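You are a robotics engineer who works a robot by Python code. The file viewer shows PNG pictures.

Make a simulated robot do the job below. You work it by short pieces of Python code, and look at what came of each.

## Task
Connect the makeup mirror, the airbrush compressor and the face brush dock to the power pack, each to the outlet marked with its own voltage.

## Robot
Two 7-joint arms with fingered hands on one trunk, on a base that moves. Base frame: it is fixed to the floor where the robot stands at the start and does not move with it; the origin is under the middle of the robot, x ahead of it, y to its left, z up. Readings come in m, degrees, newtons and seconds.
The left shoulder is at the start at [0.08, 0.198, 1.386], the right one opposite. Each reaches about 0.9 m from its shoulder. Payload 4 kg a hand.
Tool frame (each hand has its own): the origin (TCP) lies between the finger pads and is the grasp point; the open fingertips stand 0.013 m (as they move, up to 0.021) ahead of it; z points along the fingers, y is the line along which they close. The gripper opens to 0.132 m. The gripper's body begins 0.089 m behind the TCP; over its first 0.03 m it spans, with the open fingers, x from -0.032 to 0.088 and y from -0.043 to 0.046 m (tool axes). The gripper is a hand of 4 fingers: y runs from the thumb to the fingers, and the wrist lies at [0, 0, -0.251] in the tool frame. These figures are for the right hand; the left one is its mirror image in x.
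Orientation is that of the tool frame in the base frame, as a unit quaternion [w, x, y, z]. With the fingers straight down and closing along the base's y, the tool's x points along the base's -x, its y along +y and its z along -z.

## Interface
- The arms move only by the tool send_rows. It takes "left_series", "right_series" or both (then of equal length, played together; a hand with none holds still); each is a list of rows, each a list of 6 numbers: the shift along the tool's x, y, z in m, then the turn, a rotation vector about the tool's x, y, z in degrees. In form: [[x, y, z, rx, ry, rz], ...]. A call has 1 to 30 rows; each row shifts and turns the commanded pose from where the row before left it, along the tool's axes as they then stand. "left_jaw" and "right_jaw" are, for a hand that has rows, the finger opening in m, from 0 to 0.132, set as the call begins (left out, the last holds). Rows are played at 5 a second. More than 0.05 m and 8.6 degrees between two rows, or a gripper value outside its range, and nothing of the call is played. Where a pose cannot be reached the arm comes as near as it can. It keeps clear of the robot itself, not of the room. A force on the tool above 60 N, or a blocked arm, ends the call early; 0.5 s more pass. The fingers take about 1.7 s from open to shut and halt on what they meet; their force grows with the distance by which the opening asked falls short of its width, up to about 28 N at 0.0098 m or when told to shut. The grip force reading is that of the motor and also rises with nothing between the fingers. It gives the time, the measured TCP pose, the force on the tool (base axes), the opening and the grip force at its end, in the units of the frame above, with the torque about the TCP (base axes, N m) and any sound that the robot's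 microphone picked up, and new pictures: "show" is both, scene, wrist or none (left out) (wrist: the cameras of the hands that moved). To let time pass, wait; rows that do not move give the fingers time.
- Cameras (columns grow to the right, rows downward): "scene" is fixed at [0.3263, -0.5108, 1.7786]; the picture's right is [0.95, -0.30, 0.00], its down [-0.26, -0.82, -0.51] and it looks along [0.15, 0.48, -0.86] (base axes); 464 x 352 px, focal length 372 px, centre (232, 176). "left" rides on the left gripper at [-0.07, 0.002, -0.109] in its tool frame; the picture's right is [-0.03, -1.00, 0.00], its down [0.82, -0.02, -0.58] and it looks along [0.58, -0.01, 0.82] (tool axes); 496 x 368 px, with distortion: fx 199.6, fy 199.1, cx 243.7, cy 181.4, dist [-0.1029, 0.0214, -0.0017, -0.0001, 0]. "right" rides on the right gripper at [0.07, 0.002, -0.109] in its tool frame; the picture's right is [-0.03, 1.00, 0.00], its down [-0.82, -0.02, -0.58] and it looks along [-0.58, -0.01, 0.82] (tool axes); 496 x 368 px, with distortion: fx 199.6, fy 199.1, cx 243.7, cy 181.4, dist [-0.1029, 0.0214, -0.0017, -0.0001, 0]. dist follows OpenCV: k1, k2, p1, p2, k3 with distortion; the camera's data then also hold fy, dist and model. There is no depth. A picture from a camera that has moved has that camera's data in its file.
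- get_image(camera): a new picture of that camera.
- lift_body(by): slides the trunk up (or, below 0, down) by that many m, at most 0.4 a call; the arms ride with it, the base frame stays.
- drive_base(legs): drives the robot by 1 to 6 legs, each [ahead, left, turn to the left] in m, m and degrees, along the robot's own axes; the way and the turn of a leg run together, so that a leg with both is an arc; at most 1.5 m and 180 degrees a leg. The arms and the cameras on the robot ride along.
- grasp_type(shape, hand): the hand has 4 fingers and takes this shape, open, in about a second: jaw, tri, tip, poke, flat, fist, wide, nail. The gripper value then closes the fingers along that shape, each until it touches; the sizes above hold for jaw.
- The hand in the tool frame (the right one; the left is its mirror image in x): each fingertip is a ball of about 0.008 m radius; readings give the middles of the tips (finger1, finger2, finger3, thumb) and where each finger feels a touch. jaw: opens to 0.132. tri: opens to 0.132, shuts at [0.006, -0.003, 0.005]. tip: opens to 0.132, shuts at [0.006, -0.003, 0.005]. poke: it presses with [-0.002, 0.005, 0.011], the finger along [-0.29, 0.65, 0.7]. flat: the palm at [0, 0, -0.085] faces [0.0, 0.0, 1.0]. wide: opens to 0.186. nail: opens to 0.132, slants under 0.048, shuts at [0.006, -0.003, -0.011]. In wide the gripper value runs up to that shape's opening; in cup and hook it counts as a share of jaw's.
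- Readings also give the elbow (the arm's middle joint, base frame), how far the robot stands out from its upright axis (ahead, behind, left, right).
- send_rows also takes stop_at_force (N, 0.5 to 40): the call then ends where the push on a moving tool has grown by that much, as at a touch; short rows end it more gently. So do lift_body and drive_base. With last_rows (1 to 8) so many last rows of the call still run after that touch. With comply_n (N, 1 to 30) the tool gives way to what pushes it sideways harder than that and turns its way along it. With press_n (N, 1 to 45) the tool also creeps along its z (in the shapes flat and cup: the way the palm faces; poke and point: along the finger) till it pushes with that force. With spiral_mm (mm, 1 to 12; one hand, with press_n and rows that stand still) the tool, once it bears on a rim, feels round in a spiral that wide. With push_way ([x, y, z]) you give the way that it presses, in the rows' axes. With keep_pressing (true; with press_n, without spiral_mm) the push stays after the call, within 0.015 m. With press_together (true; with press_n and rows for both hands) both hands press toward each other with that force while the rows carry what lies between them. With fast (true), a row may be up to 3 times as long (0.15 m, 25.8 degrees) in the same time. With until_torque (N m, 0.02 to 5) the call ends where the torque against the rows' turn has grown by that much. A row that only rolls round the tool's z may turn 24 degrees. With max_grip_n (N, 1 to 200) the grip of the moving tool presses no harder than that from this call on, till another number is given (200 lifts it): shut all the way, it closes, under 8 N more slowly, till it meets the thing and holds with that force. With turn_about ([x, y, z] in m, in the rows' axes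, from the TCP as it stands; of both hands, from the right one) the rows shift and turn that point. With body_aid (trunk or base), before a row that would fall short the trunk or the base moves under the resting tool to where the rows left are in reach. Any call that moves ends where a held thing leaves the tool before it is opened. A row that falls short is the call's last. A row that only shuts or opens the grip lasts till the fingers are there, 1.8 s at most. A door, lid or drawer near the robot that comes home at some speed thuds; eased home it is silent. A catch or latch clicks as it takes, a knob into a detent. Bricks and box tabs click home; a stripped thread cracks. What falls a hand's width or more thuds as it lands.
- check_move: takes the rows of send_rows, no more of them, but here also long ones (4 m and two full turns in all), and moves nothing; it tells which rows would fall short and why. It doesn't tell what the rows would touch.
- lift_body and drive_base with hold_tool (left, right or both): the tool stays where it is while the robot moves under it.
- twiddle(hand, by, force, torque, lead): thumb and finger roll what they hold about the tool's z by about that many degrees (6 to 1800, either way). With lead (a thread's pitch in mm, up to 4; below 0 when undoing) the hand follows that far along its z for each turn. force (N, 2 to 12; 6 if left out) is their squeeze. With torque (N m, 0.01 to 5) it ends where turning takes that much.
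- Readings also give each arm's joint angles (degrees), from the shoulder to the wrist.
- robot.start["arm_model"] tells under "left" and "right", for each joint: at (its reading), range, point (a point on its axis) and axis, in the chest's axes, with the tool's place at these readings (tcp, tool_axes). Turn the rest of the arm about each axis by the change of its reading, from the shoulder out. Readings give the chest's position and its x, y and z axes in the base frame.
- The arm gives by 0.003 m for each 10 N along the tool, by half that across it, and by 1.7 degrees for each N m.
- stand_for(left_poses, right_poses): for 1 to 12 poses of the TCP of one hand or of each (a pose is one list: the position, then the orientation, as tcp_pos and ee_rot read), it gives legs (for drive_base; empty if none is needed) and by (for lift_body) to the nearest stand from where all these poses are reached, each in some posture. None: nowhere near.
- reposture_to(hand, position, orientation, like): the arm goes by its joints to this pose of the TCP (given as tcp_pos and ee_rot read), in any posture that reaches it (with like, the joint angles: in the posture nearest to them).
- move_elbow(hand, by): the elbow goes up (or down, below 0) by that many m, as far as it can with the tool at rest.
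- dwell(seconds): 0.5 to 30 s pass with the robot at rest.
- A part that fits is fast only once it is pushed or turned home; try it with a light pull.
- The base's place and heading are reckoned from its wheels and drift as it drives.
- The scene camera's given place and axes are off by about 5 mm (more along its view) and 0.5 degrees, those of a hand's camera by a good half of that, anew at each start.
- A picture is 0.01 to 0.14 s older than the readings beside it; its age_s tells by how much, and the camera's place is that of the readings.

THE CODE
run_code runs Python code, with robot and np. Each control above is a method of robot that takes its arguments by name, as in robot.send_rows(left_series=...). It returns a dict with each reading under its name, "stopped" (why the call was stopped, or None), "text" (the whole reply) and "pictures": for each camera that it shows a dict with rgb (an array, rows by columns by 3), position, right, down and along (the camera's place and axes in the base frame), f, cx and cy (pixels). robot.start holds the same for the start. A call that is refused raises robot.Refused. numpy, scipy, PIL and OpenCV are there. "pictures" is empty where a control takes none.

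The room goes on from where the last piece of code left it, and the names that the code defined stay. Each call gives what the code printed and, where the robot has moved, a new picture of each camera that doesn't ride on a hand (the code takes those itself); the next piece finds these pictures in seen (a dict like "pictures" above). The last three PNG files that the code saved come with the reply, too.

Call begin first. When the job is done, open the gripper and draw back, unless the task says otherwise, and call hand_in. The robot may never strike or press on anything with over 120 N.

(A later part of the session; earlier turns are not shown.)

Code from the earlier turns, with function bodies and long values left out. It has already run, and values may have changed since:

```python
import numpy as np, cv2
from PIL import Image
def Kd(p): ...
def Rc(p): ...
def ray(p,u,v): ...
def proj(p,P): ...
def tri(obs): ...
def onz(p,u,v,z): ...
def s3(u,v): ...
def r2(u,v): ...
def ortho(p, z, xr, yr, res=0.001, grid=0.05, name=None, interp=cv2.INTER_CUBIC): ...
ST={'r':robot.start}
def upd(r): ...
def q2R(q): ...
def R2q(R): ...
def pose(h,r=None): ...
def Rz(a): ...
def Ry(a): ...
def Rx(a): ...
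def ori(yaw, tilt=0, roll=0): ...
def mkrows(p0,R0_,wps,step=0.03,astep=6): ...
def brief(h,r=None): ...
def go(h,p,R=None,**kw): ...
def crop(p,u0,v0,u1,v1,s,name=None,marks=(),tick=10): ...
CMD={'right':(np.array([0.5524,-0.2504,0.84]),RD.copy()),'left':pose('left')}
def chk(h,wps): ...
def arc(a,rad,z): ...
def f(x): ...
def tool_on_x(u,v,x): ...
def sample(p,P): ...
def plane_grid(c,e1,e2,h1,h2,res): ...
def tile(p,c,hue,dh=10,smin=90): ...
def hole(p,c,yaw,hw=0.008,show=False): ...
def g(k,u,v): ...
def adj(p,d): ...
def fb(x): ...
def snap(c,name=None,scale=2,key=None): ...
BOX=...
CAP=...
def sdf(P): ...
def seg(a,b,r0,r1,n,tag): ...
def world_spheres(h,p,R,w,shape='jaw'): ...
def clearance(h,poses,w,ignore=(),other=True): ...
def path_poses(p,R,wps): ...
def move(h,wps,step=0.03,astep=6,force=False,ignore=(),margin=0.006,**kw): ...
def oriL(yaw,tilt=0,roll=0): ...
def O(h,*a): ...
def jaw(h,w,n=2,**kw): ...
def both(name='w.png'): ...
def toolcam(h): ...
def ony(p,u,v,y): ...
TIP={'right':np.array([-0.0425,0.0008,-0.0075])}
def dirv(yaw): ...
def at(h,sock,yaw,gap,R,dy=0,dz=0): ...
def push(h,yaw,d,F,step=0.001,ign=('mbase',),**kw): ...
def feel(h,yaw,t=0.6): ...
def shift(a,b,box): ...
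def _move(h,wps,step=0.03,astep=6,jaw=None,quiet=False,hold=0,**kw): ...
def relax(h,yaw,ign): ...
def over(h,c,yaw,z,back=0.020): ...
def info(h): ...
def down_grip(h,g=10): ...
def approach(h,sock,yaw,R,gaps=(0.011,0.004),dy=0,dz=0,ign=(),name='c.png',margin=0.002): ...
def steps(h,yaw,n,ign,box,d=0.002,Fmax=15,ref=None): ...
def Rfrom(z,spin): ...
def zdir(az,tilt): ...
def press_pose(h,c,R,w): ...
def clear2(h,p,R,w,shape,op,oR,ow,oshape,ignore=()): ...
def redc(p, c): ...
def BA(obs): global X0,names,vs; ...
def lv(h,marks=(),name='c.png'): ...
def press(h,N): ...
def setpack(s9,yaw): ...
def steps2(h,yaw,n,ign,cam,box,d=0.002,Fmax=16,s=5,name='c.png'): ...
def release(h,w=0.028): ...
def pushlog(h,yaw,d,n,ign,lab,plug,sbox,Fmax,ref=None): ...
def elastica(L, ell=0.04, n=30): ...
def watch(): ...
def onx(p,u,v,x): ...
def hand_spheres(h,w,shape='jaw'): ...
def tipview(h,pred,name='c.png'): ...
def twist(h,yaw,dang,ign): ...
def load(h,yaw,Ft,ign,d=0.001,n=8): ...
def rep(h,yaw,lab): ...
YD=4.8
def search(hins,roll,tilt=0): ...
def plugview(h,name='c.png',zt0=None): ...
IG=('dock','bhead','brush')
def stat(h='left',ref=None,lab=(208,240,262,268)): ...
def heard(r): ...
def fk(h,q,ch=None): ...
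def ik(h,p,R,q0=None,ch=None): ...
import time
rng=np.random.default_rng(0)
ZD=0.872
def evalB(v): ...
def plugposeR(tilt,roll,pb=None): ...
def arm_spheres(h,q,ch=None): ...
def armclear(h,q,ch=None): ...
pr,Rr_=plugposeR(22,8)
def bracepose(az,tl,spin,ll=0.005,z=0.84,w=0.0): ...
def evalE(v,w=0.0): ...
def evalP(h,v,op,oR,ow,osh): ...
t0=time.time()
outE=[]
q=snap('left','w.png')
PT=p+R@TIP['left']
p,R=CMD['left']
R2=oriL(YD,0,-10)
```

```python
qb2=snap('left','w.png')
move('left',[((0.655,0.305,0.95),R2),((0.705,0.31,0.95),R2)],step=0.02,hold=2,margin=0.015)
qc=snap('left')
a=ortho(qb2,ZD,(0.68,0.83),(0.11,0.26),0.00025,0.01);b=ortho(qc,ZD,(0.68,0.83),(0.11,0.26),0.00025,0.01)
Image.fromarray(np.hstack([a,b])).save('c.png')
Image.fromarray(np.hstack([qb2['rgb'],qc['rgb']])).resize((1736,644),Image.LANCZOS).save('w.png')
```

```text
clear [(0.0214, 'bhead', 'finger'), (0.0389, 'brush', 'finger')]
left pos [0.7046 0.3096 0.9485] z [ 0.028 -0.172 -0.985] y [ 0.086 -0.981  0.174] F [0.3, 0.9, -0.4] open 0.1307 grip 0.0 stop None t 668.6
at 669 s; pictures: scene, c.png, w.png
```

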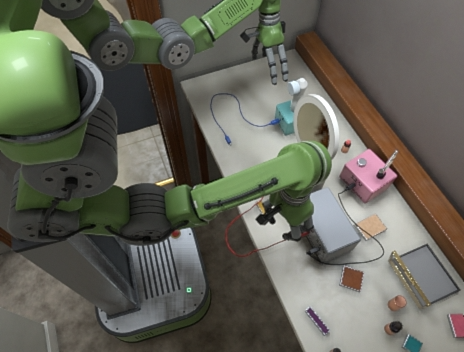

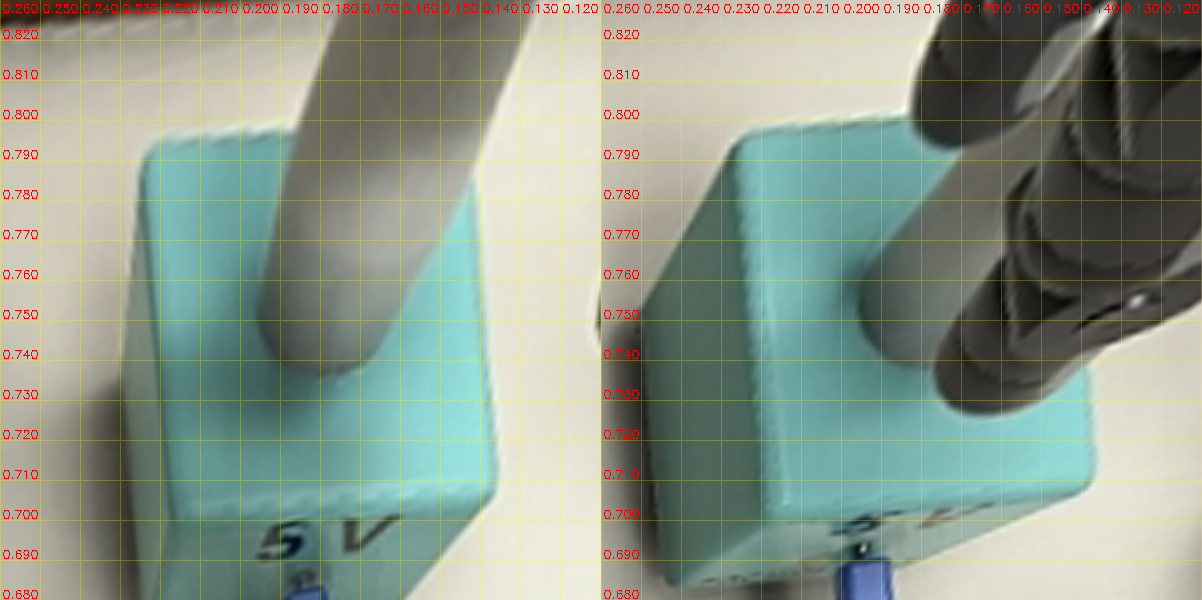

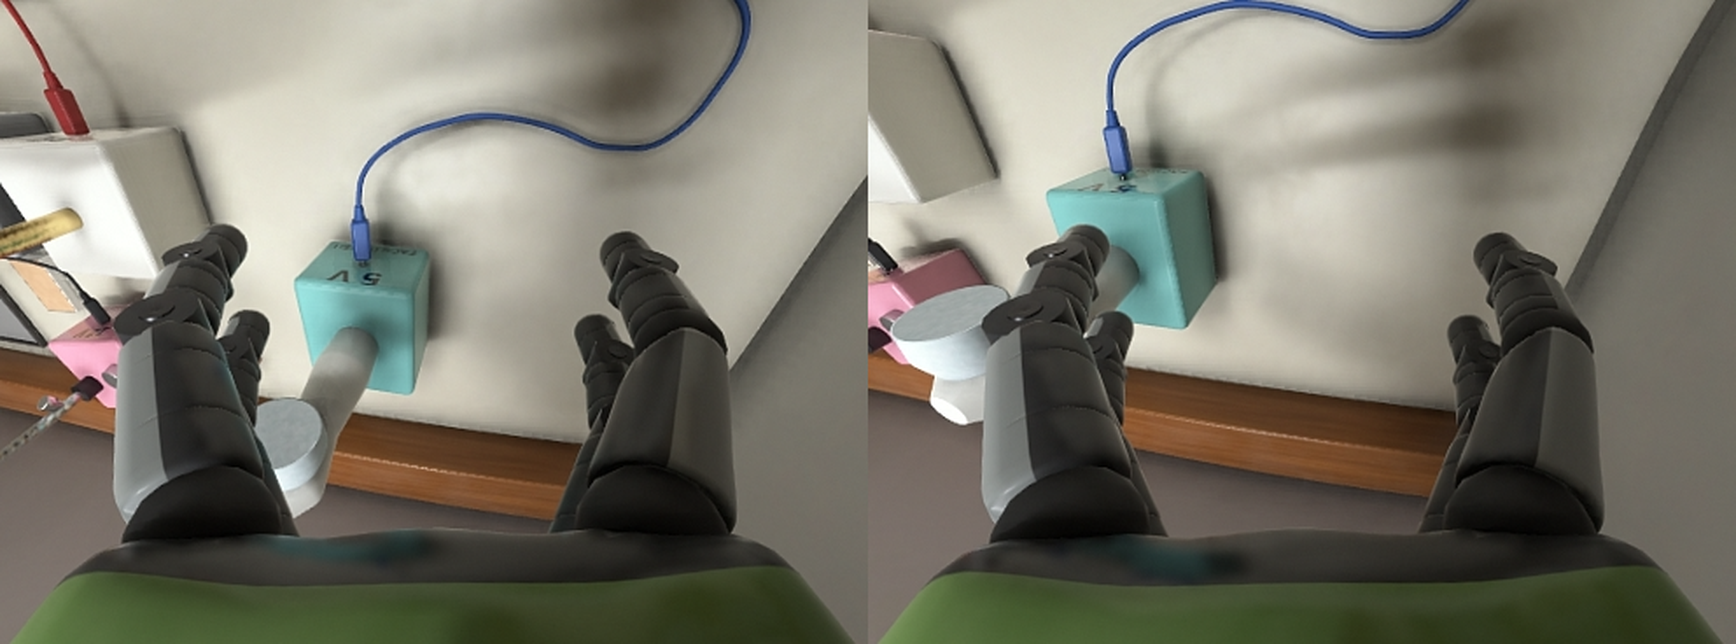

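```python
DC=np.array([0.752,0.180,0.836]);BOX['dock']=[tuple(DC),(0.049,0.0405,0.0365),4.8]
CAP['brush']=[(0.752,0.1795,0.87),(0.754,0.180,0.985),0.0165];CAP['bhead']=[(0.733,0.178,0.974),(0.753,0.180,0.974),0.0215]
wL=0.09;RLp=oriL(YD,0,-10)
cL=DC+0.006*dirv(YD)+0.030*dirv(YD+90);cL[2]=ZD
tipsL=np.array([[x,0.008+wL/2,0.005] for x in(-0.018,0.018)])@RLp.T;print(tipsL)
pLp=cL+[0,0,0.008]-tipsL.mean(0);print(pLp)
PB=PT-(0.011+0.016)*dirv(YD);print(PB)
for tilt,roll in((22,0),(22,6),(28,0),(28,6)):
    pr,Rr_=plugposeR(tilt,roll)
    print(tilt,roll,clear2('left',pLp,RLp,wL,'jaw',pr+0.006*dirv(YD),Rr_,0.03,'jaw')[:4])
ql,e1,e2=ik('left',pLp,RLp);qr,e3,e4=ik('right',*plugposeR(22,6));print(ql.round(0),e1,e2,qr.round(0),e3,e4)
A,B=arm_spheres('left',ql),arm_spheres('right',qr);print('arms',(np.linalg.norm(A[:,None,:3]-B[None,:,:3],axis=2)-A[:,None,3]-B[None,:,3]).min())
move('left',[((0.74,0.31,0.92),RLp),(pLp+[0,0.01,0.025],RLp)],jaw=wL,step=0.015,hold=3,margin=-0.02)
info('left');q=snap('left','w.png')
```

```text
[[-0.0135 -0.0544  0.0043]
 [ 0.0224 -0.0514  0.0043]]
[0.751  0.2633 0.8757]
[0.6829 0.1734 0.8397]
22 0 [(-0.0005, 'dock', 'finger'), (0.0072, 'brush', 'finger'), (0.0157, 'otherarm', 'forearm'), (0.0236, 'bhead', 'prox')]
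22 6 [(-0.0005, 'dock', 'finger'), (0.0072, 'brush', 'finger'), (0.0236, 'bhead', 'prox'), (0.0395, 'otherarm', 'forearm')]
28 0 [(-0.0005, 'dock', 'finger'), (0.0072, 'brush', 'finger'), (0.0209, 'otherarm', 'forearm'), (0.0236, 'bhead', 'prox')]
28 6 [(-0.0005, 'dock', 'finger'), (0.0072, 'brush', 'finger'), (0.0236, 'bhead', 'prox'), (0.0426, 'otherarm', 'forearm')]
[ 10.  30.  17.  46. 152. 115.  48.] 0.0002352635862033753 3.732795678327565e-05 [-41.  12.  28.  49. 148.  81. 106.] 0.000549906825373709 0.00015502484587205979
arms 0.033323345653598783
  clear [(0.0164, 'brush', 'finger'), (0.0174, 'bhead', 'prox')]
left pos [0.7492 0.2722 0.9003] z [ 0.028 -0.172 -0.985] y [ 0.086 -0.981  0.174] F [-0.5, 0.8, -0.3] open 0.0902 grip 0.1 stop None t 670.7
 tips [[-0.0173, 0.0514, 0.0042], [0.0171, 0.0529, 0.0056], [0.0183, -0.0534, 0.0063], [-0.0173, -0.053, 0.006]] touch None
at 671 s; pictures: scene, w.png
```

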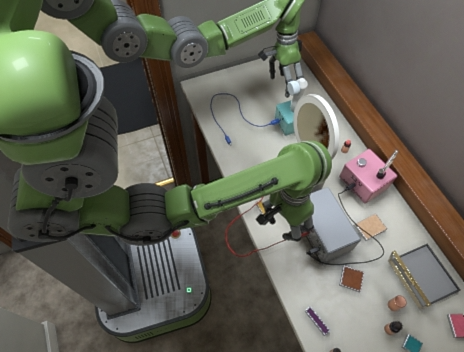

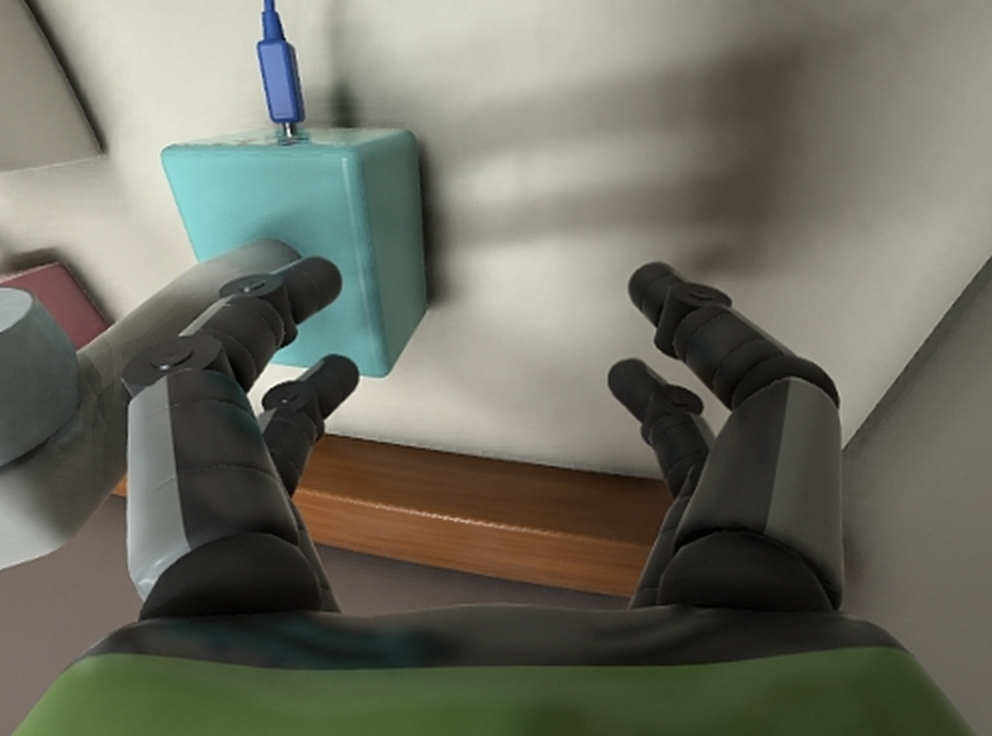

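```python
pr,Rr_=plugposeR(24,8);print(pr)
CAP['blueD']=[tuple(PT-0.011*dirv(YD)),tuple(PT-0.04*dirv(YD)),0.0075]
pre=pr-0.045*Rr_[:,2]
print(ST['r']['right_shape'],ST['r']['right_opening'],CMD['right'][0])
move('right',[((0.53,-0.15,0.98),ori(12,10,4)),((0.53,0.05,0.96),Rr_),((0.58,0.14,0.92),Rr_),(pre,Rr_)],step=0.025,hold=3,margin=0.012)
print(ST['r']['right_joint angles'],ST['r']['right_elbow'],pose('left')[0]);both()
```

```text
[0.6645 0.1722 0.8369]
jaw 0.0305 [ 0.5501 -0.2168  0.9801]
  clear [(0.031, 'dock', 'finger'), (0.032, 'blueD', 'finger')]
right pos [0.6459 0.1672 0.8765] z [ 0.392  0.161 -0.906] y [-0.084  0.987  0.139] F [0.5, 0.2, 0.2] open 0.0305 grip 0.3 stop None t 675.6
[-42.4, 9.9, 19.5, 71.7, 144.0, 92.5, 101.4] [0.3172, -0.0799, 1.0799] [0.749  0.2727 0.9003]
at 676 s; pictures: scene, w.png
```

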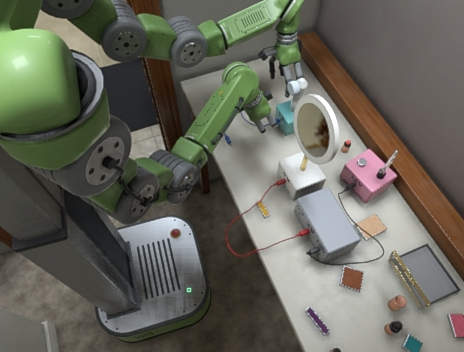

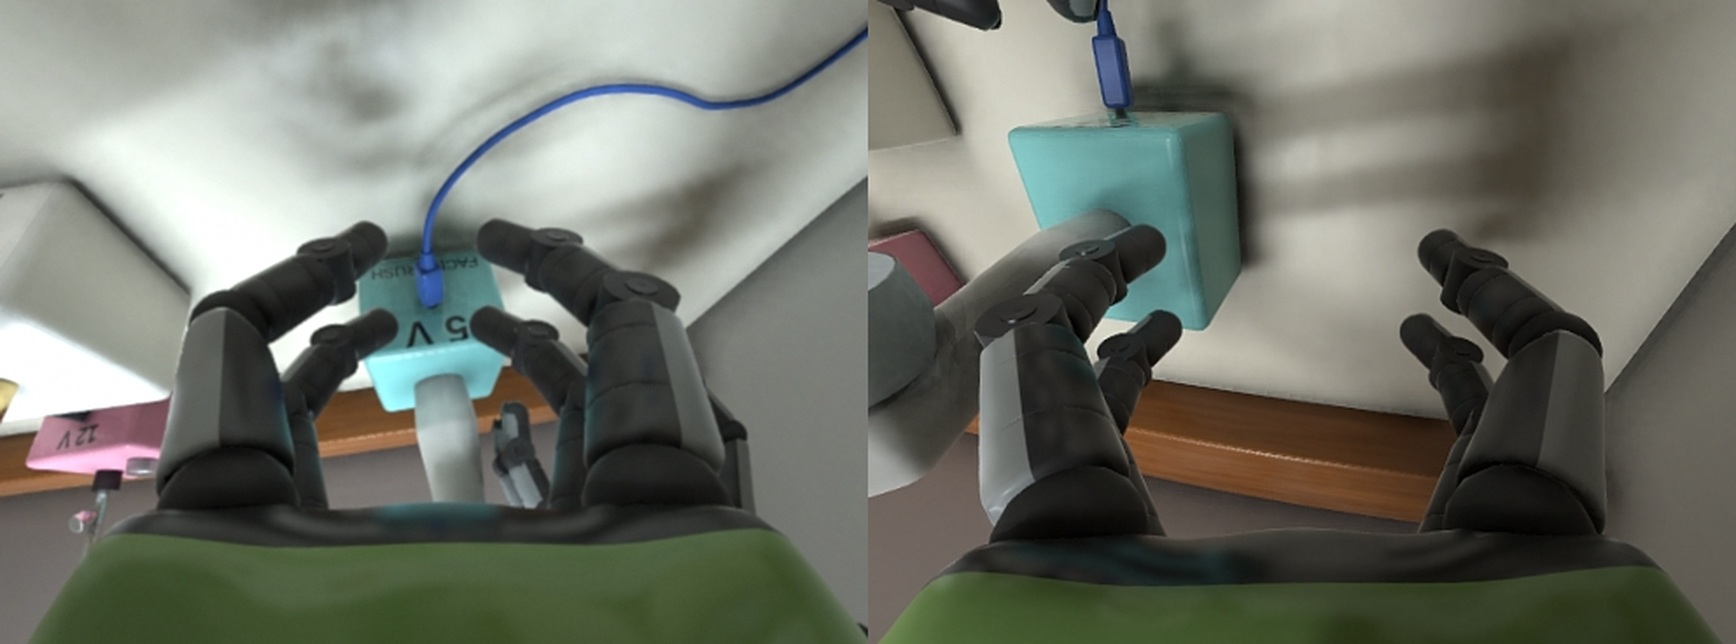

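```python
r=go('right',pr,Rr_,step=0.005,hold=3,margin=0.003,stop_at_force=4)
q,l=both()
P_=[PB,PB+0.016*dirv(YD),PB-0.012*dirv(YD)]
a=crop(q,200,140,300,250,6,marks=proj(q,P_));b=crop(l,90,0,190,110,6,marks=proj(l,P_))
Image.fromarray(np.hstack([a,b])).save('c.png');info('right')
```

```text
clear [(0.0077, 'blueD', 'finger'), (0.0124, 'dock', 'finger')]
right pos [0.6636 0.1747 0.8367] z [ 0.392  0.164 -0.905] y [-0.086  0.986  0.141] F [0.7, 0.1, -0.3] open 0.0305 grip 0.0 stop None t 678.2
 tips [[0.0177, 0.0234, 0.0059], [-0.0183, 0.0219, 0.0044], [-0.0181, -0.0218, 0.0048], [0.0191, -0.0231, 0.0056]] touch None
at 678 s; pictures: scene, w.png, c.png
```

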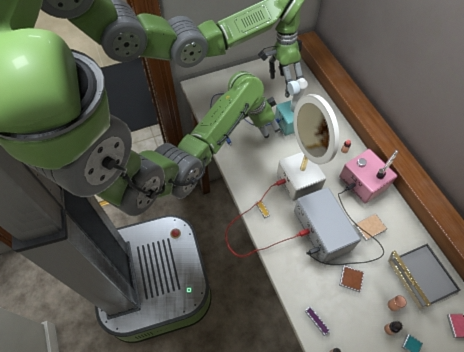

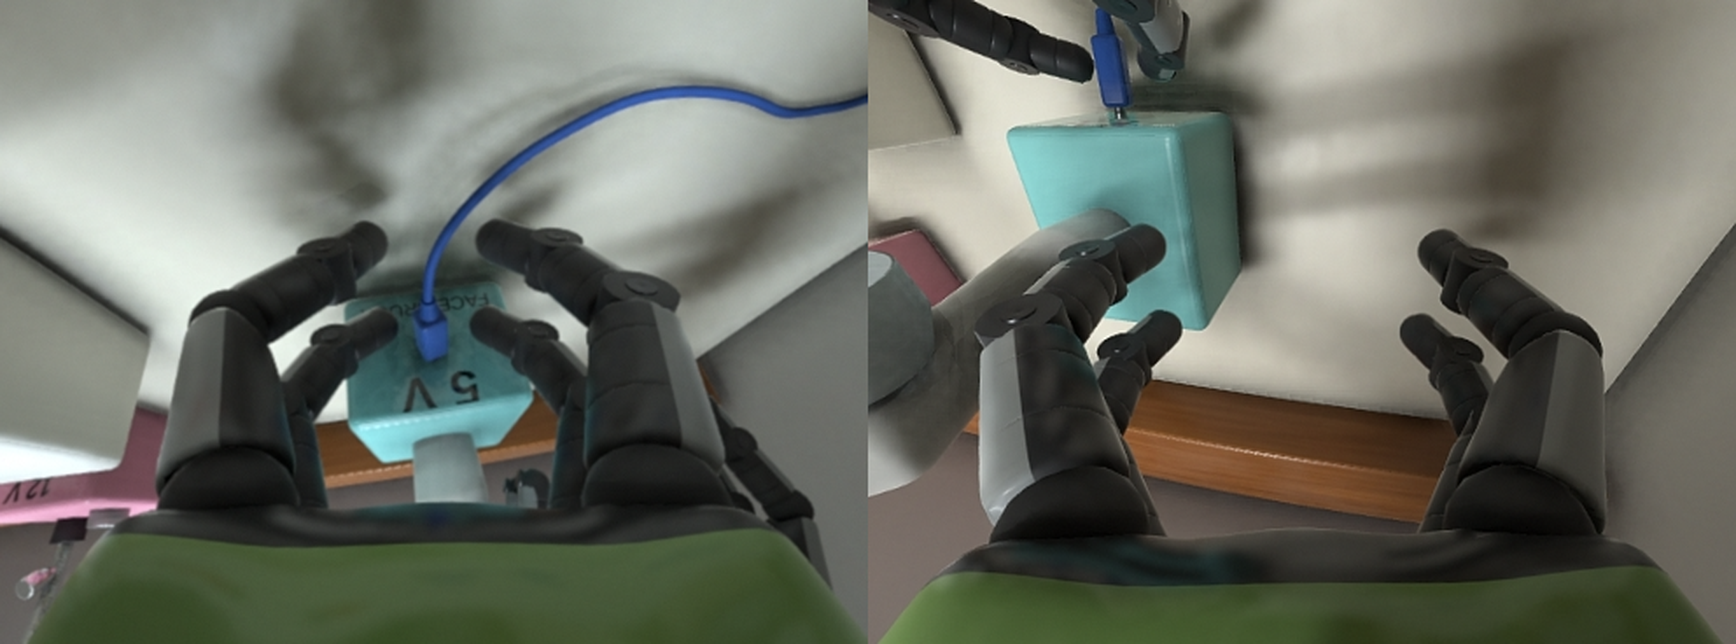

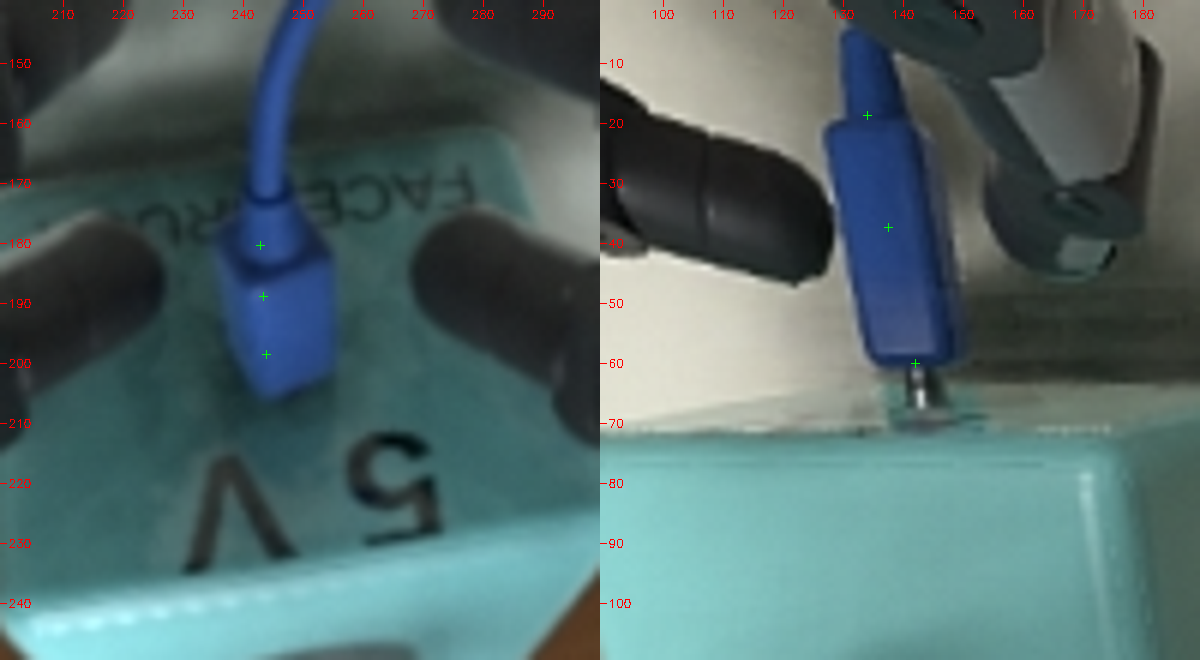

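```python
wL=0.11
cL=DC+0.001*dirv(YD)+0.030*dirv(YD+90);cL[2]=ZD
tipsL=np.array([[x,0.008+wL/2,0.005] for x in(-0.018,0.018)])@RLp.T
pLp=cL+[0,0,0.008]-tipsL.mean(0);print(pLp)
go('left',pLp+[0,0.012,0.02],RLp,step=0.01,margin=0.008)
jaw('left',wL,3)
go('left',pLp+[0,0,0.008],RLp,step=0.005,margin=0.004,hold=3)
print('tips',np.array(ST['r']['left_fingertips'])@pose('left')[1].T+pose('left')[0])
r=go('left',pLp+[0,0,-0.005],RLp,step=0.002,margin=-0.02,ignore=('dock',),stop_at_force=3)
print('tips',np.array(ST['r']['left_fingertips'])@pose('left')[1].T+pose('left')[0]);info('left')
if r['stopped']:
    press('left',11);info('left')
    print('tips',np.array(ST['r']['left_fingertips'])@pose('left')[1].T+pose('left')[0])
q,l=both()
```

```text
[0.7452 0.2727 0.874 ]
  clear [(0.0201, 'dock', 'finger'), (0.0226, 'brush', 'finger')]
left pos [0.743  0.2842 0.8953] z [ 0.028 -0.174 -0.984] y [ 0.086 -0.981  0.176] F [-0.2, -0.8, 0.4] open 0.0904 grip 0.1 stop None t 679.7
left pos [0.7429 0.2841 0.8951] z [ 0.028 -0.174 -0.984] y [ 0.086 -0.981  0.176] F [0.1, -0.3, 0.1] open 0.1093 grip 0.0 stop None t 681.1
  clear [(0.0074, 'dock', 'finger'), (0.0108, 'brush', 'finger')]
left pos [0.7429 0.2732 0.8836] z [ 0.028 -0.174 -0.984] y [ 0.086 -0.981  0.176] F [0.0, -1.5, 0.0] open 0.1093 grip 0.0 stop None t 682.6
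tips [[0.7304 0.2096 0.8889]
 [0.7662 0.2132 0.8891]
 [0.7549 0.3352 0.8667]
 [0.7199 0.3317 0.8664]]
  clear [(0.0107, 'brush', 'finger'), (0.0294, 'bhead', 'prox')]
left pos [0.7454 0.271  0.8728] z [ 0.028 -0.176 -0.984] y [ 0.086 -0.98   0.178] F [0.4, 0.6, 0.0] open 0.1105 grip 0.1 stop stopped in row 7 (left hand): the force on the tool changed by as much as was asked; the commanded pose now lies on the row's line, as far along as the tool got t 684.6
tips [[0.7333 0.2067 0.8787]
 [0.769  0.2095 0.8793]
 [0.7574 0.3329 0.8557]
 [0.7224 0.3295 0.8555]]
 tips [[-0.0177, 0.063, 0.0052], [0.0181, 0.0635, 0.0051], [0.0173, -0.0627, 0.0062], [-0.0179, -0.0624, 0.0061]] touch [[-0.0191, 0.062, 0.0119], [0.0181, 0.062, 0.0119], None, None]
left pos [0.7449 0.272  0.8707] z [ 0.028 -0.196 -0.98 ] y [ 0.08  -0.977  0.198] F [-2.3, 2.0, 11.0] open 0.1113 grip 0.1 stop None t 686.3
 tips [[-0.0177, 0.0635, 0.0049], [0.0177, 0.064, 0.0046], [0.0173, -0.0627, 0.0062], [-0.0179, -0.0624, 0.0061]] touch [[-0.0198, 0.0681, 0.0125], [0.0162, 0.0671, 0.0142], None, None]
tips [[0.7325 0.2075 0.8782]
 [0.7678 0.21   0.8791]
 [0.7573 0.3335 0.8524]
 [0.7223 0.3303 0.8522]]
at 686 s; pictures: scene, w.png
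```

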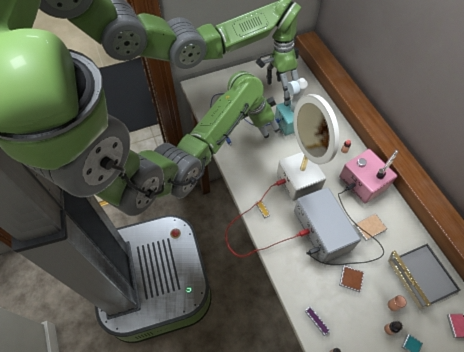

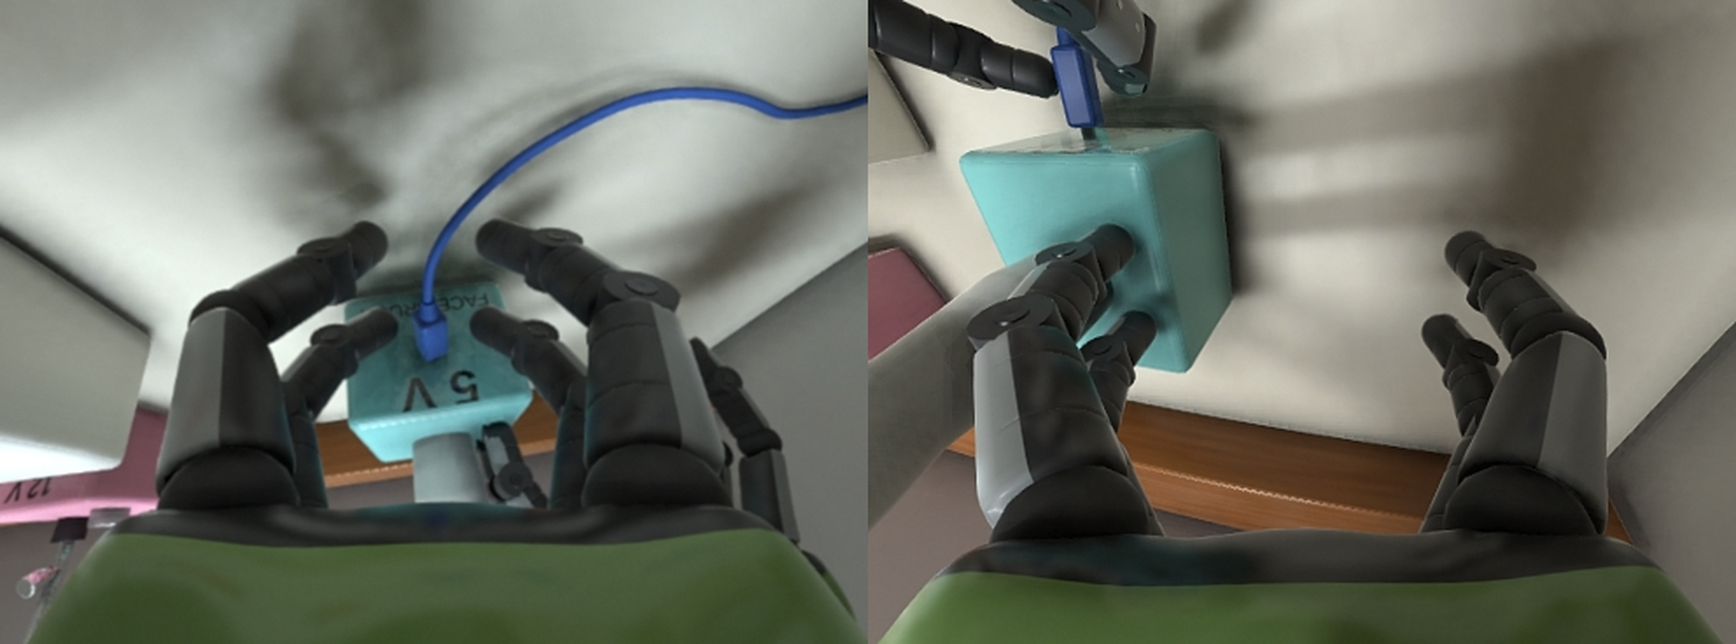

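```python
IG=('dock','blueD')
go('right',CMD['right'][0]+0.0008*dirv(YD+90),Rr_,step=0.001,hold=1,margin=0,ignore=IG)
jaw('right',0.0,8,max_grip_n=5);info('right')
def dview(name='c.png'):
    q=snap('right');l=snap('left')
    a=crop(q,200,140,300,250,6);b=crop(l,70,0,170,110,6)
    Image.fromarray(np.hstack([a,b])).save(name);return q,l
dview();print(ST['r']['left_wrist_force'],ST['r']['right_wrist_force'])
```

```text
clear [(0.0154, 'table', 'finger'), (0.0271, 'dock', 'prox')]
right pos [0.6617 0.175  0.8371] z [ 0.392  0.164 -0.905] y [-0.086  0.986  0.141] F [0.7, 0.5, 0.3] open 0.0305 grip 0.1 stop None t 687.0
right pos [0.6618 0.1748 0.8372] z [ 0.392  0.161 -0.906] y [-0.084  0.987  0.139] F [0.2, -0.2, 0.2] open 0.0 grip 5.2 stop None t 690.0
 tips [[0.0185, 0.0061, 0.0066], [-0.0185, 0.0109, 0.0044], [-0.0188, -0.0135, 0.0043], [0.0189, -0.0049, 0.0056]] touch [None, [-0.0182, 0.0061, 0.0018], [-0.0181, -0.0079, 0.0072], None]
[-1.1, 0.8, 11.2] [0.2, -0.2, 0.2]
at 690 s; pictures: scene, c.png
```

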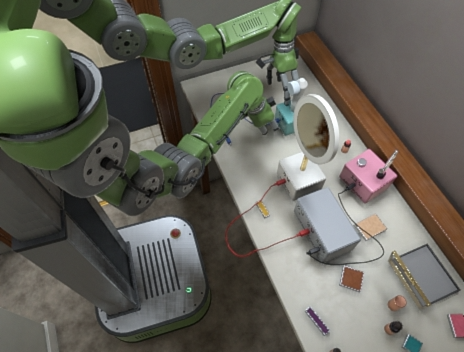

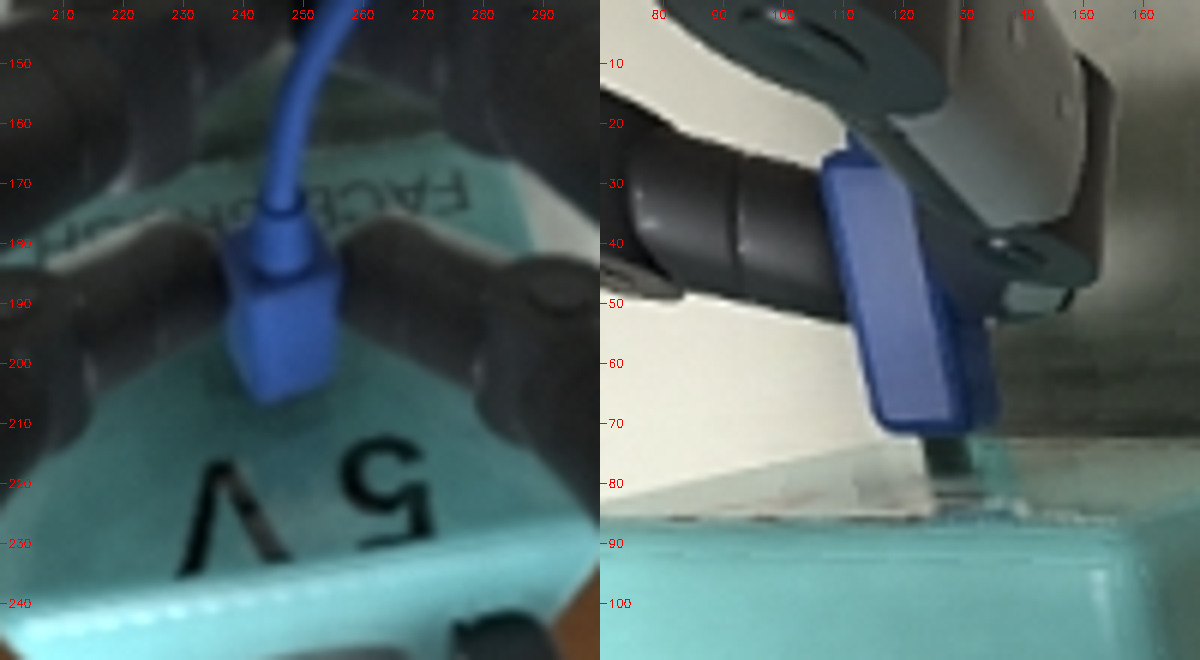

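```python
jaw('right',0.0,3,max_grip_n=10);jaw('right',0.0,3,max_grip_n=15);info('right')
TIP['right']=np.array([-0.0185,-0.001,0.0044])
q0,l0=dview('w.png');sd1=snap('scene')
def dstep(n,Fmax,d=0.001):
    for i in range(n):
        r=go('right',CMD['right'][0]+d*dirv(YD),step=0.001,ignore=IG,margin=-0.03,quiet=True,hold=3,force=True)
        F=np.array(r['right_mean force'])@Rz(YD);l=snap('left')
        print(i,F.round(1),np.round(pose('right')[0],4),'L',r['left_wrist_force'],'plug',shift(l0,l,(110,56,138,74)),'dock',shift(l0,l,(45,80,110,110)),heard(r),r['stopped'])
        if -np.sign(d)*F[0]>Fmax or heard(r) or r['stopped']:break
dstep(12,10.5)
dview()
```

```text
right pos [0.6618 0.1749 0.8372] z [ 0.392  0.164 -0.905] y [-0.086  0.986  0.141] F [0.4, -0.1, -0.9] open 0.0 grip 10.3 stop None t 690.7
right pos [0.6618 0.1749 0.8371] z [ 0.392  0.164 -0.905] y [-0.086  0.986  0.141] F [-0.3, 0.4, -0.7] open 0.0 grip 15.4 stop None t 691.4
 tips [[0.0185, 0.0061, 0.0066], [-0.0183, 0.0098, 0.0026], [-0.0183, -0.013, 0.0047], [0.0193, -0.0038, 0.0056]] touch [None, [-0.0196, 0.0053, 0.0019], [-0.0182, -0.0079, 0.0058], None]
0 [-0.8 -0.4 -0.7] [0.6619 0.1754 0.8374] L [-1.7, 0.6, 11.5] plug (0.5, 0.0, 0.99) dock (0.5, 0.0, 1.0) [] None
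!! off by [-0.0045  0.0025  0.0001] 0.2
1 [-2.3  0.1 -1.2] [0.6619 0.1757 0.837 ] L [-1.9, -0.2, 10.5] plug (0.0, 0.0, 1.0) dock (0.5, -0.25, 0.99) [] None
!! off by [-0.0052  0.0006  0.0015] 0.2
2 [-5.2 -0.4 -0.4] [0.6622 0.1738 0.8384] L [-1.1, 0.7, 10.0] plug (0.0, 0.0, 1.0) dock (0.0, -0.25, 0.99) [] None
!! off by [-0.0058  0.0028 -0.0004] 0.2
3 [-6.1 -0.5 -0.4] [0.6626 0.1761 0.8365] L [-0.8, 0.3, 11.3] plug (0.5, 0.0, 0.99) dock (0.25, -0.25, 0.99) [] None
!! off by [-0.0056  0.0015  0.0005] 0.4
4 [-8.6  0.4 -0.5] [0.6638 0.1749 0.8374] L [0.8, 0.3, 10.1] plug (-0.25, 0.5, 0.99) dock (0.0, -0.25, 0.99) [] None
!! off by [-0.006   0.0006 -0.0006] 0.4
5 [-9.7  0.5 -0.4] [0.6644 0.1741 0.8363] L [-0.1, 1.3, 12.3] plug (0.5, 1.25, 0.98) dock (0.75, -0.25, 0.99) [] None
!! off by [-0.0065  0.0006 -0.0011] 0.4
6 [-10.5   0.4  -0.2] [0.6649 0.1742 0.8358] L [0.2, 0.6, 10.5] plug (1.0, 1.5, 0.98) dock (0.25, -0.25, 0.99) [] None
at 699 s; pictures: scene, w.png, c.png
```

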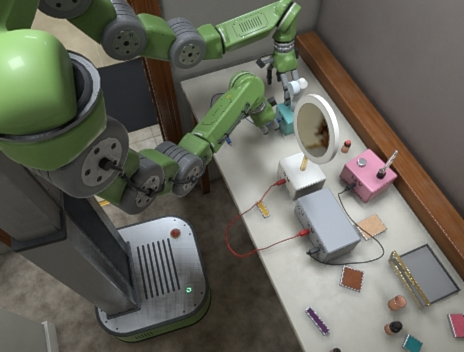

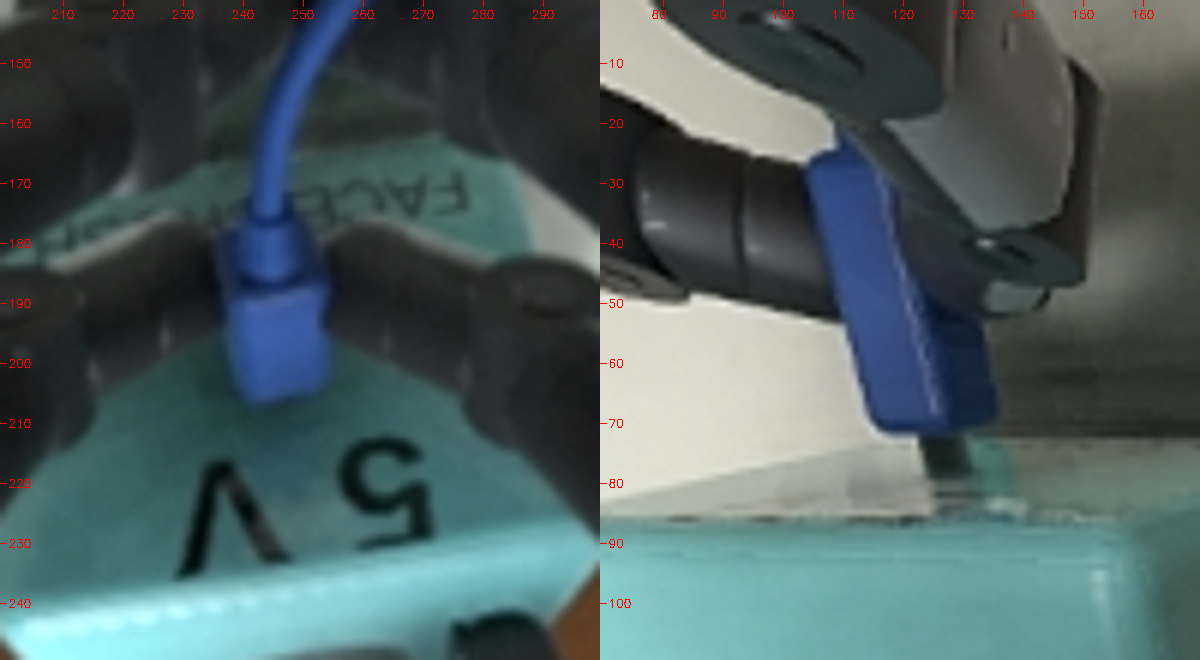

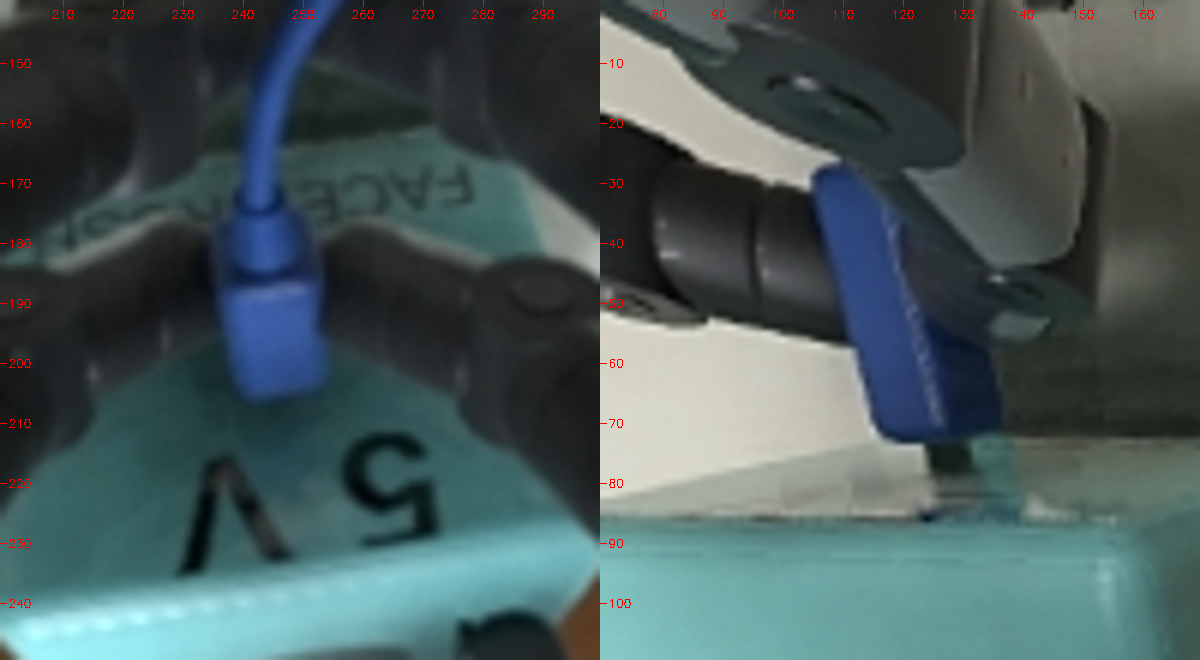

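```python
def dst():
    l=snap('left');print('   plug',shift(l0,l,(110,56,138,74)),'dock',shift(l0,l,(45,80,110,110)),'L',ST['r']['left_wrist_force'])
for a in (6,-9,3):
    r=twist('right',YD,a,IG);dst()
    if r['stopped']:break
dview()
```

```text
twist 6 [-6.1  0.6 -0.4] [] None
   plug (0.75, 4.75, 0.95) dock (-0.25, -0.25, 0.97) L [0.7, 0.1, 10.1]
!! off by [-0.0054  0.0004  0.0005] 0.2
twist -9 [-4.1  0.7 -0.6] ['heard: snap'] None
   plug (0.75, 5.75, 0.95) dock (0.0, -0.25, 0.98) L [-0.3, 0.0, 10.9]
!! off by [-0.0052  0.0005  0.0001] 0.2
twist 3 [-4.3  0.2  0.2] [] None
   plug (1.25, 5.75, 0.95) dock (0.0, -0.25, 0.99) L [-1.0, -0.7, 10.7]
at 704 s; pictures: scene, c.png
```

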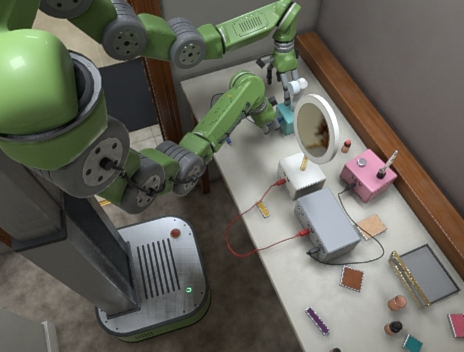

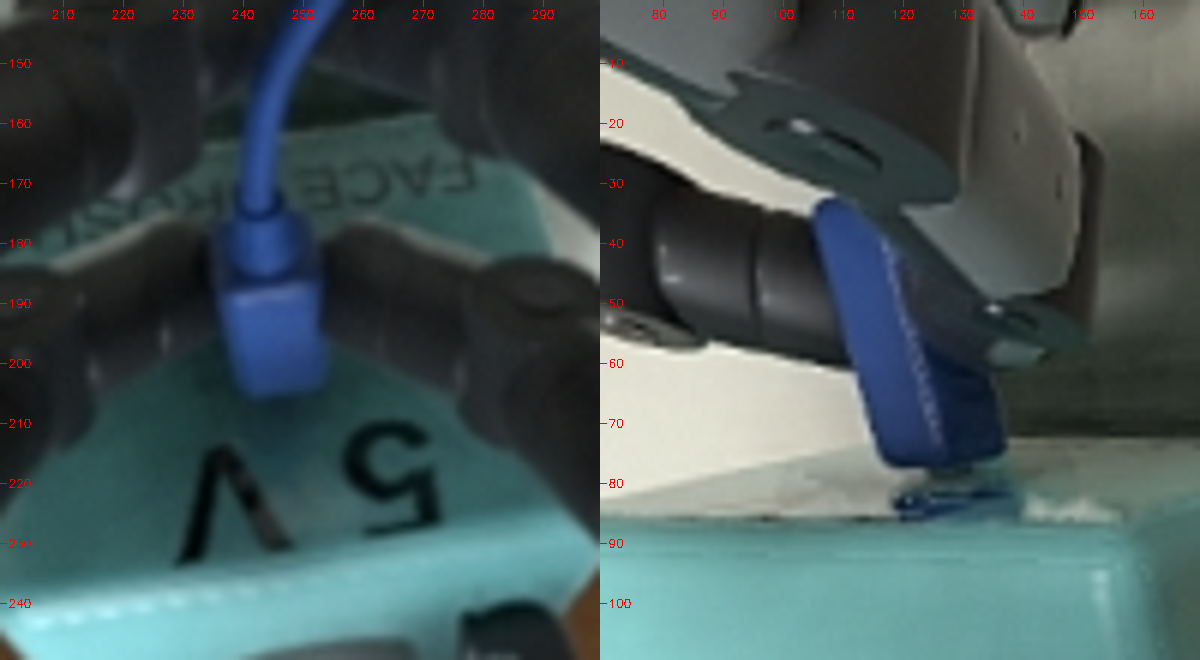

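```python
dstep(6,9.0)
for a in (5,-8,3):
    r=twist('right',YD,a,IG);dst()
    if r['stopped']:break
dstep(4,10.0)
dview()
```

```text
!! off by [-0.0053  0.0009 -0.0003] 0.2
0 [-6.1  0.4  0.4] [0.6671 0.1746 0.8366] L [0.4, 0.1, 10.8] plug (1.5, 5.75, 0.95) dock (0.0, -0.25, 0.99) [] None
!! off by [-0.0059  0.0007 -0.    ] 0.2
1 [-8.   1.1  0.2] [0.6675 0.1744 0.8369] L [0.9, -0.9, 10.8] plug (1.25, 6.0, 0.94) dock (0.0, -0.25, 0.99) [] None
!! off by [-0.0069  0.0006 -0.    ] 0.2
2 [-8.3  1.3  0.2] [0.6675 0.1744 0.8369] L [1.5, 0.1, 10.6] plug (1.25, 6.0, 0.94) dock (0.0, -0.25, 0.99) [] None
!! off by [-0.0062  0.0012  0.0005] 0.2
3 [-11.1   1.2   0.7] [0.6692 0.1751 0.8374] L [0.6, 0.7, 10.1] plug (1.25, 6.75, 0.9) dock (-0.5, -0.25, 0.98) [] None
!! off by [-0.0077  0.0022  0.001 ] 0.6
twist 5 [-11.2   0.9   0.5] [] None
   plug (1.5, 7.25, 0.89) dock (0.0, -0.25, 0.96) L [1.0, 1.2, 11.1]
!! off by [-0.0074  0.0023  0.001 ] 0.6
twist -8 [-8.5  1.9 -0.5] [] None
   plug (2.0, 7.25, 0.87) dock (0.25, -0.25, 0.98) L [0.7, -0.6, 9.9]
!! off by [-0.0051  0.0021  0.0005] 0.2
twist 3 [-8.5  2.1  0.9] [] None
   plug (1.25, 7.5, 0.87) dock (-0.75, 0.0, 0.98) L [1.0, -0.5, 10.1]
!! off by [-0.0057  0.0021  0.0006] 0.3
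0 [-9.8  1.9  0.3] [0.6706 0.1761 0.8375] L [0.5, 0.4, 11.2] plug (1.75, 7.5, 0.86) dock (0.25, 0.0, 0.98) [] None
!! off by [-0.0068  0.002   0.0006] 0.3
1 [-10.5   2.   -0.1] [0.6705 0.1761 0.8375] L [1.9, 0.6, 11.0] plug (2.0, 7.25, 0.87) dock (0.25, -0.25, 0.98) [] None
at 714 s; pictures: scene, c.png
```

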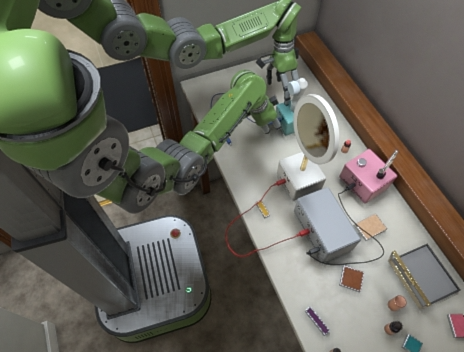

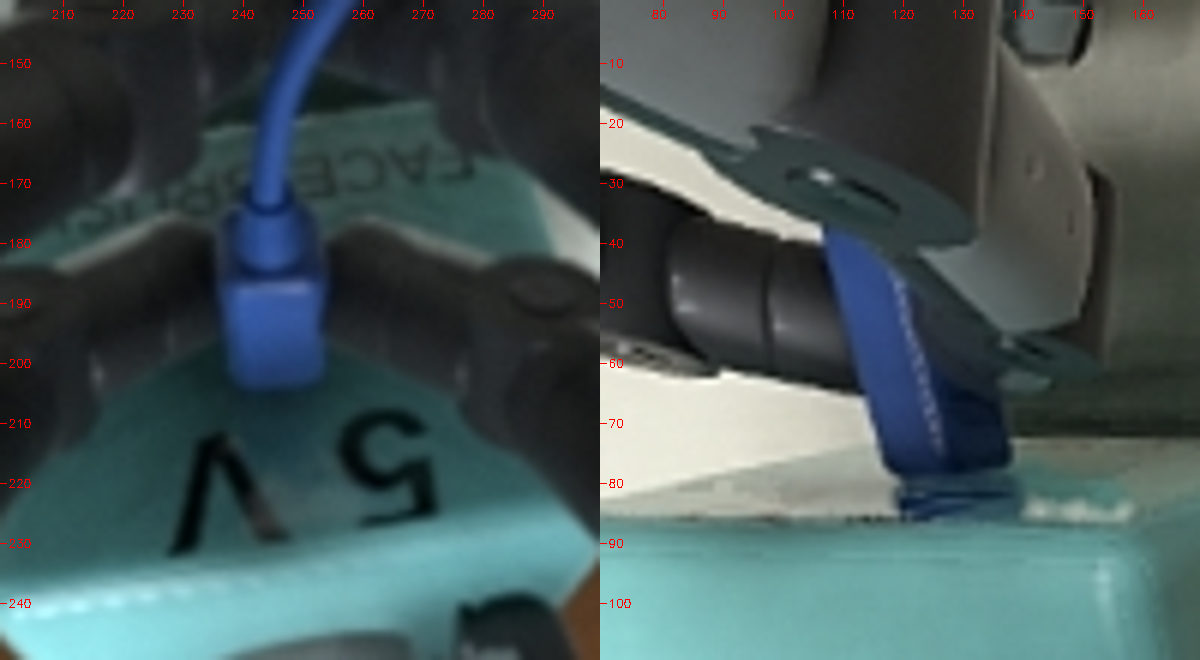

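```python
relax('right',YD,IG)
release('right',0.03)
q,l=dview()
CAP['blueD']=[tuple(PT-0.006*dirv(YD)),tuple(PT-0.035*dirv(YD)),0.0075]
p,R=CMD['right']
move('right',[(p-0.045*R[:,2],R),((0.58,0.14,0.93),R)],step=0.01,margin=0.002,hold=1)
print(ST['r']['left_wrist_force']);snap('left','w.png')
```

```text
mean F [-10.44   1.66   0.09] M [-0.03, -0.02, 0.03] pos [0.6705, 0.1761, 0.8375]
mean F [-6.33  1.13  0.64] M [-0.03, -0.05, -0.02] pos [0.6702, 0.1762, 0.8374]
mean F [-1.63  1.13  0.41] M [0.04, -0.01, 0.05] pos [0.6685, 0.1756, 0.8386]
mean F [-0.33  2.74  1.09] M [-0.01, -0.02, 0.07] pos [0.6692, 0.1757, 0.8374]
 grip 9.9 [-0.9, 1.4, 1.3] None
 grip 6.8 [0.0, 0.9, 0.5] None
 grip 4.6 [-0.5, 0.0, 1.4] None
 grip 2.1 [-0.8, 0.1, 1.0] None
right pos [0.6691 0.1742 0.8373] z [ 0.392  0.162 -0.906] y [-0.086  0.987  0.139] F [1.1, 0.3, 0.3] open 0.0157 grip 0.0 stop None t 724.2
right pos [0.6691 0.1742 0.8373] z [ 0.392  0.162 -0.906] y [-0.086  0.987  0.139] F [0.7, -0.5, -0.4] open 0.0316 grip 0.1 stop None t 725.4
  clear [(0.0089, 'blueD', 'finger'), (0.0093, 'dock', 'finger')]
right pos [0.5776 0.1402 0.9304] z [ 0.394  0.162 -0.905] y [-0.086  0.987  0.139] F [0.0, 0.1, 0.4] open 0.0316 grip 0.1 stop None t 729.0
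[0.2, 2.0, 10.9]
at 729 s; pictures: scene, c.png, w.png
```

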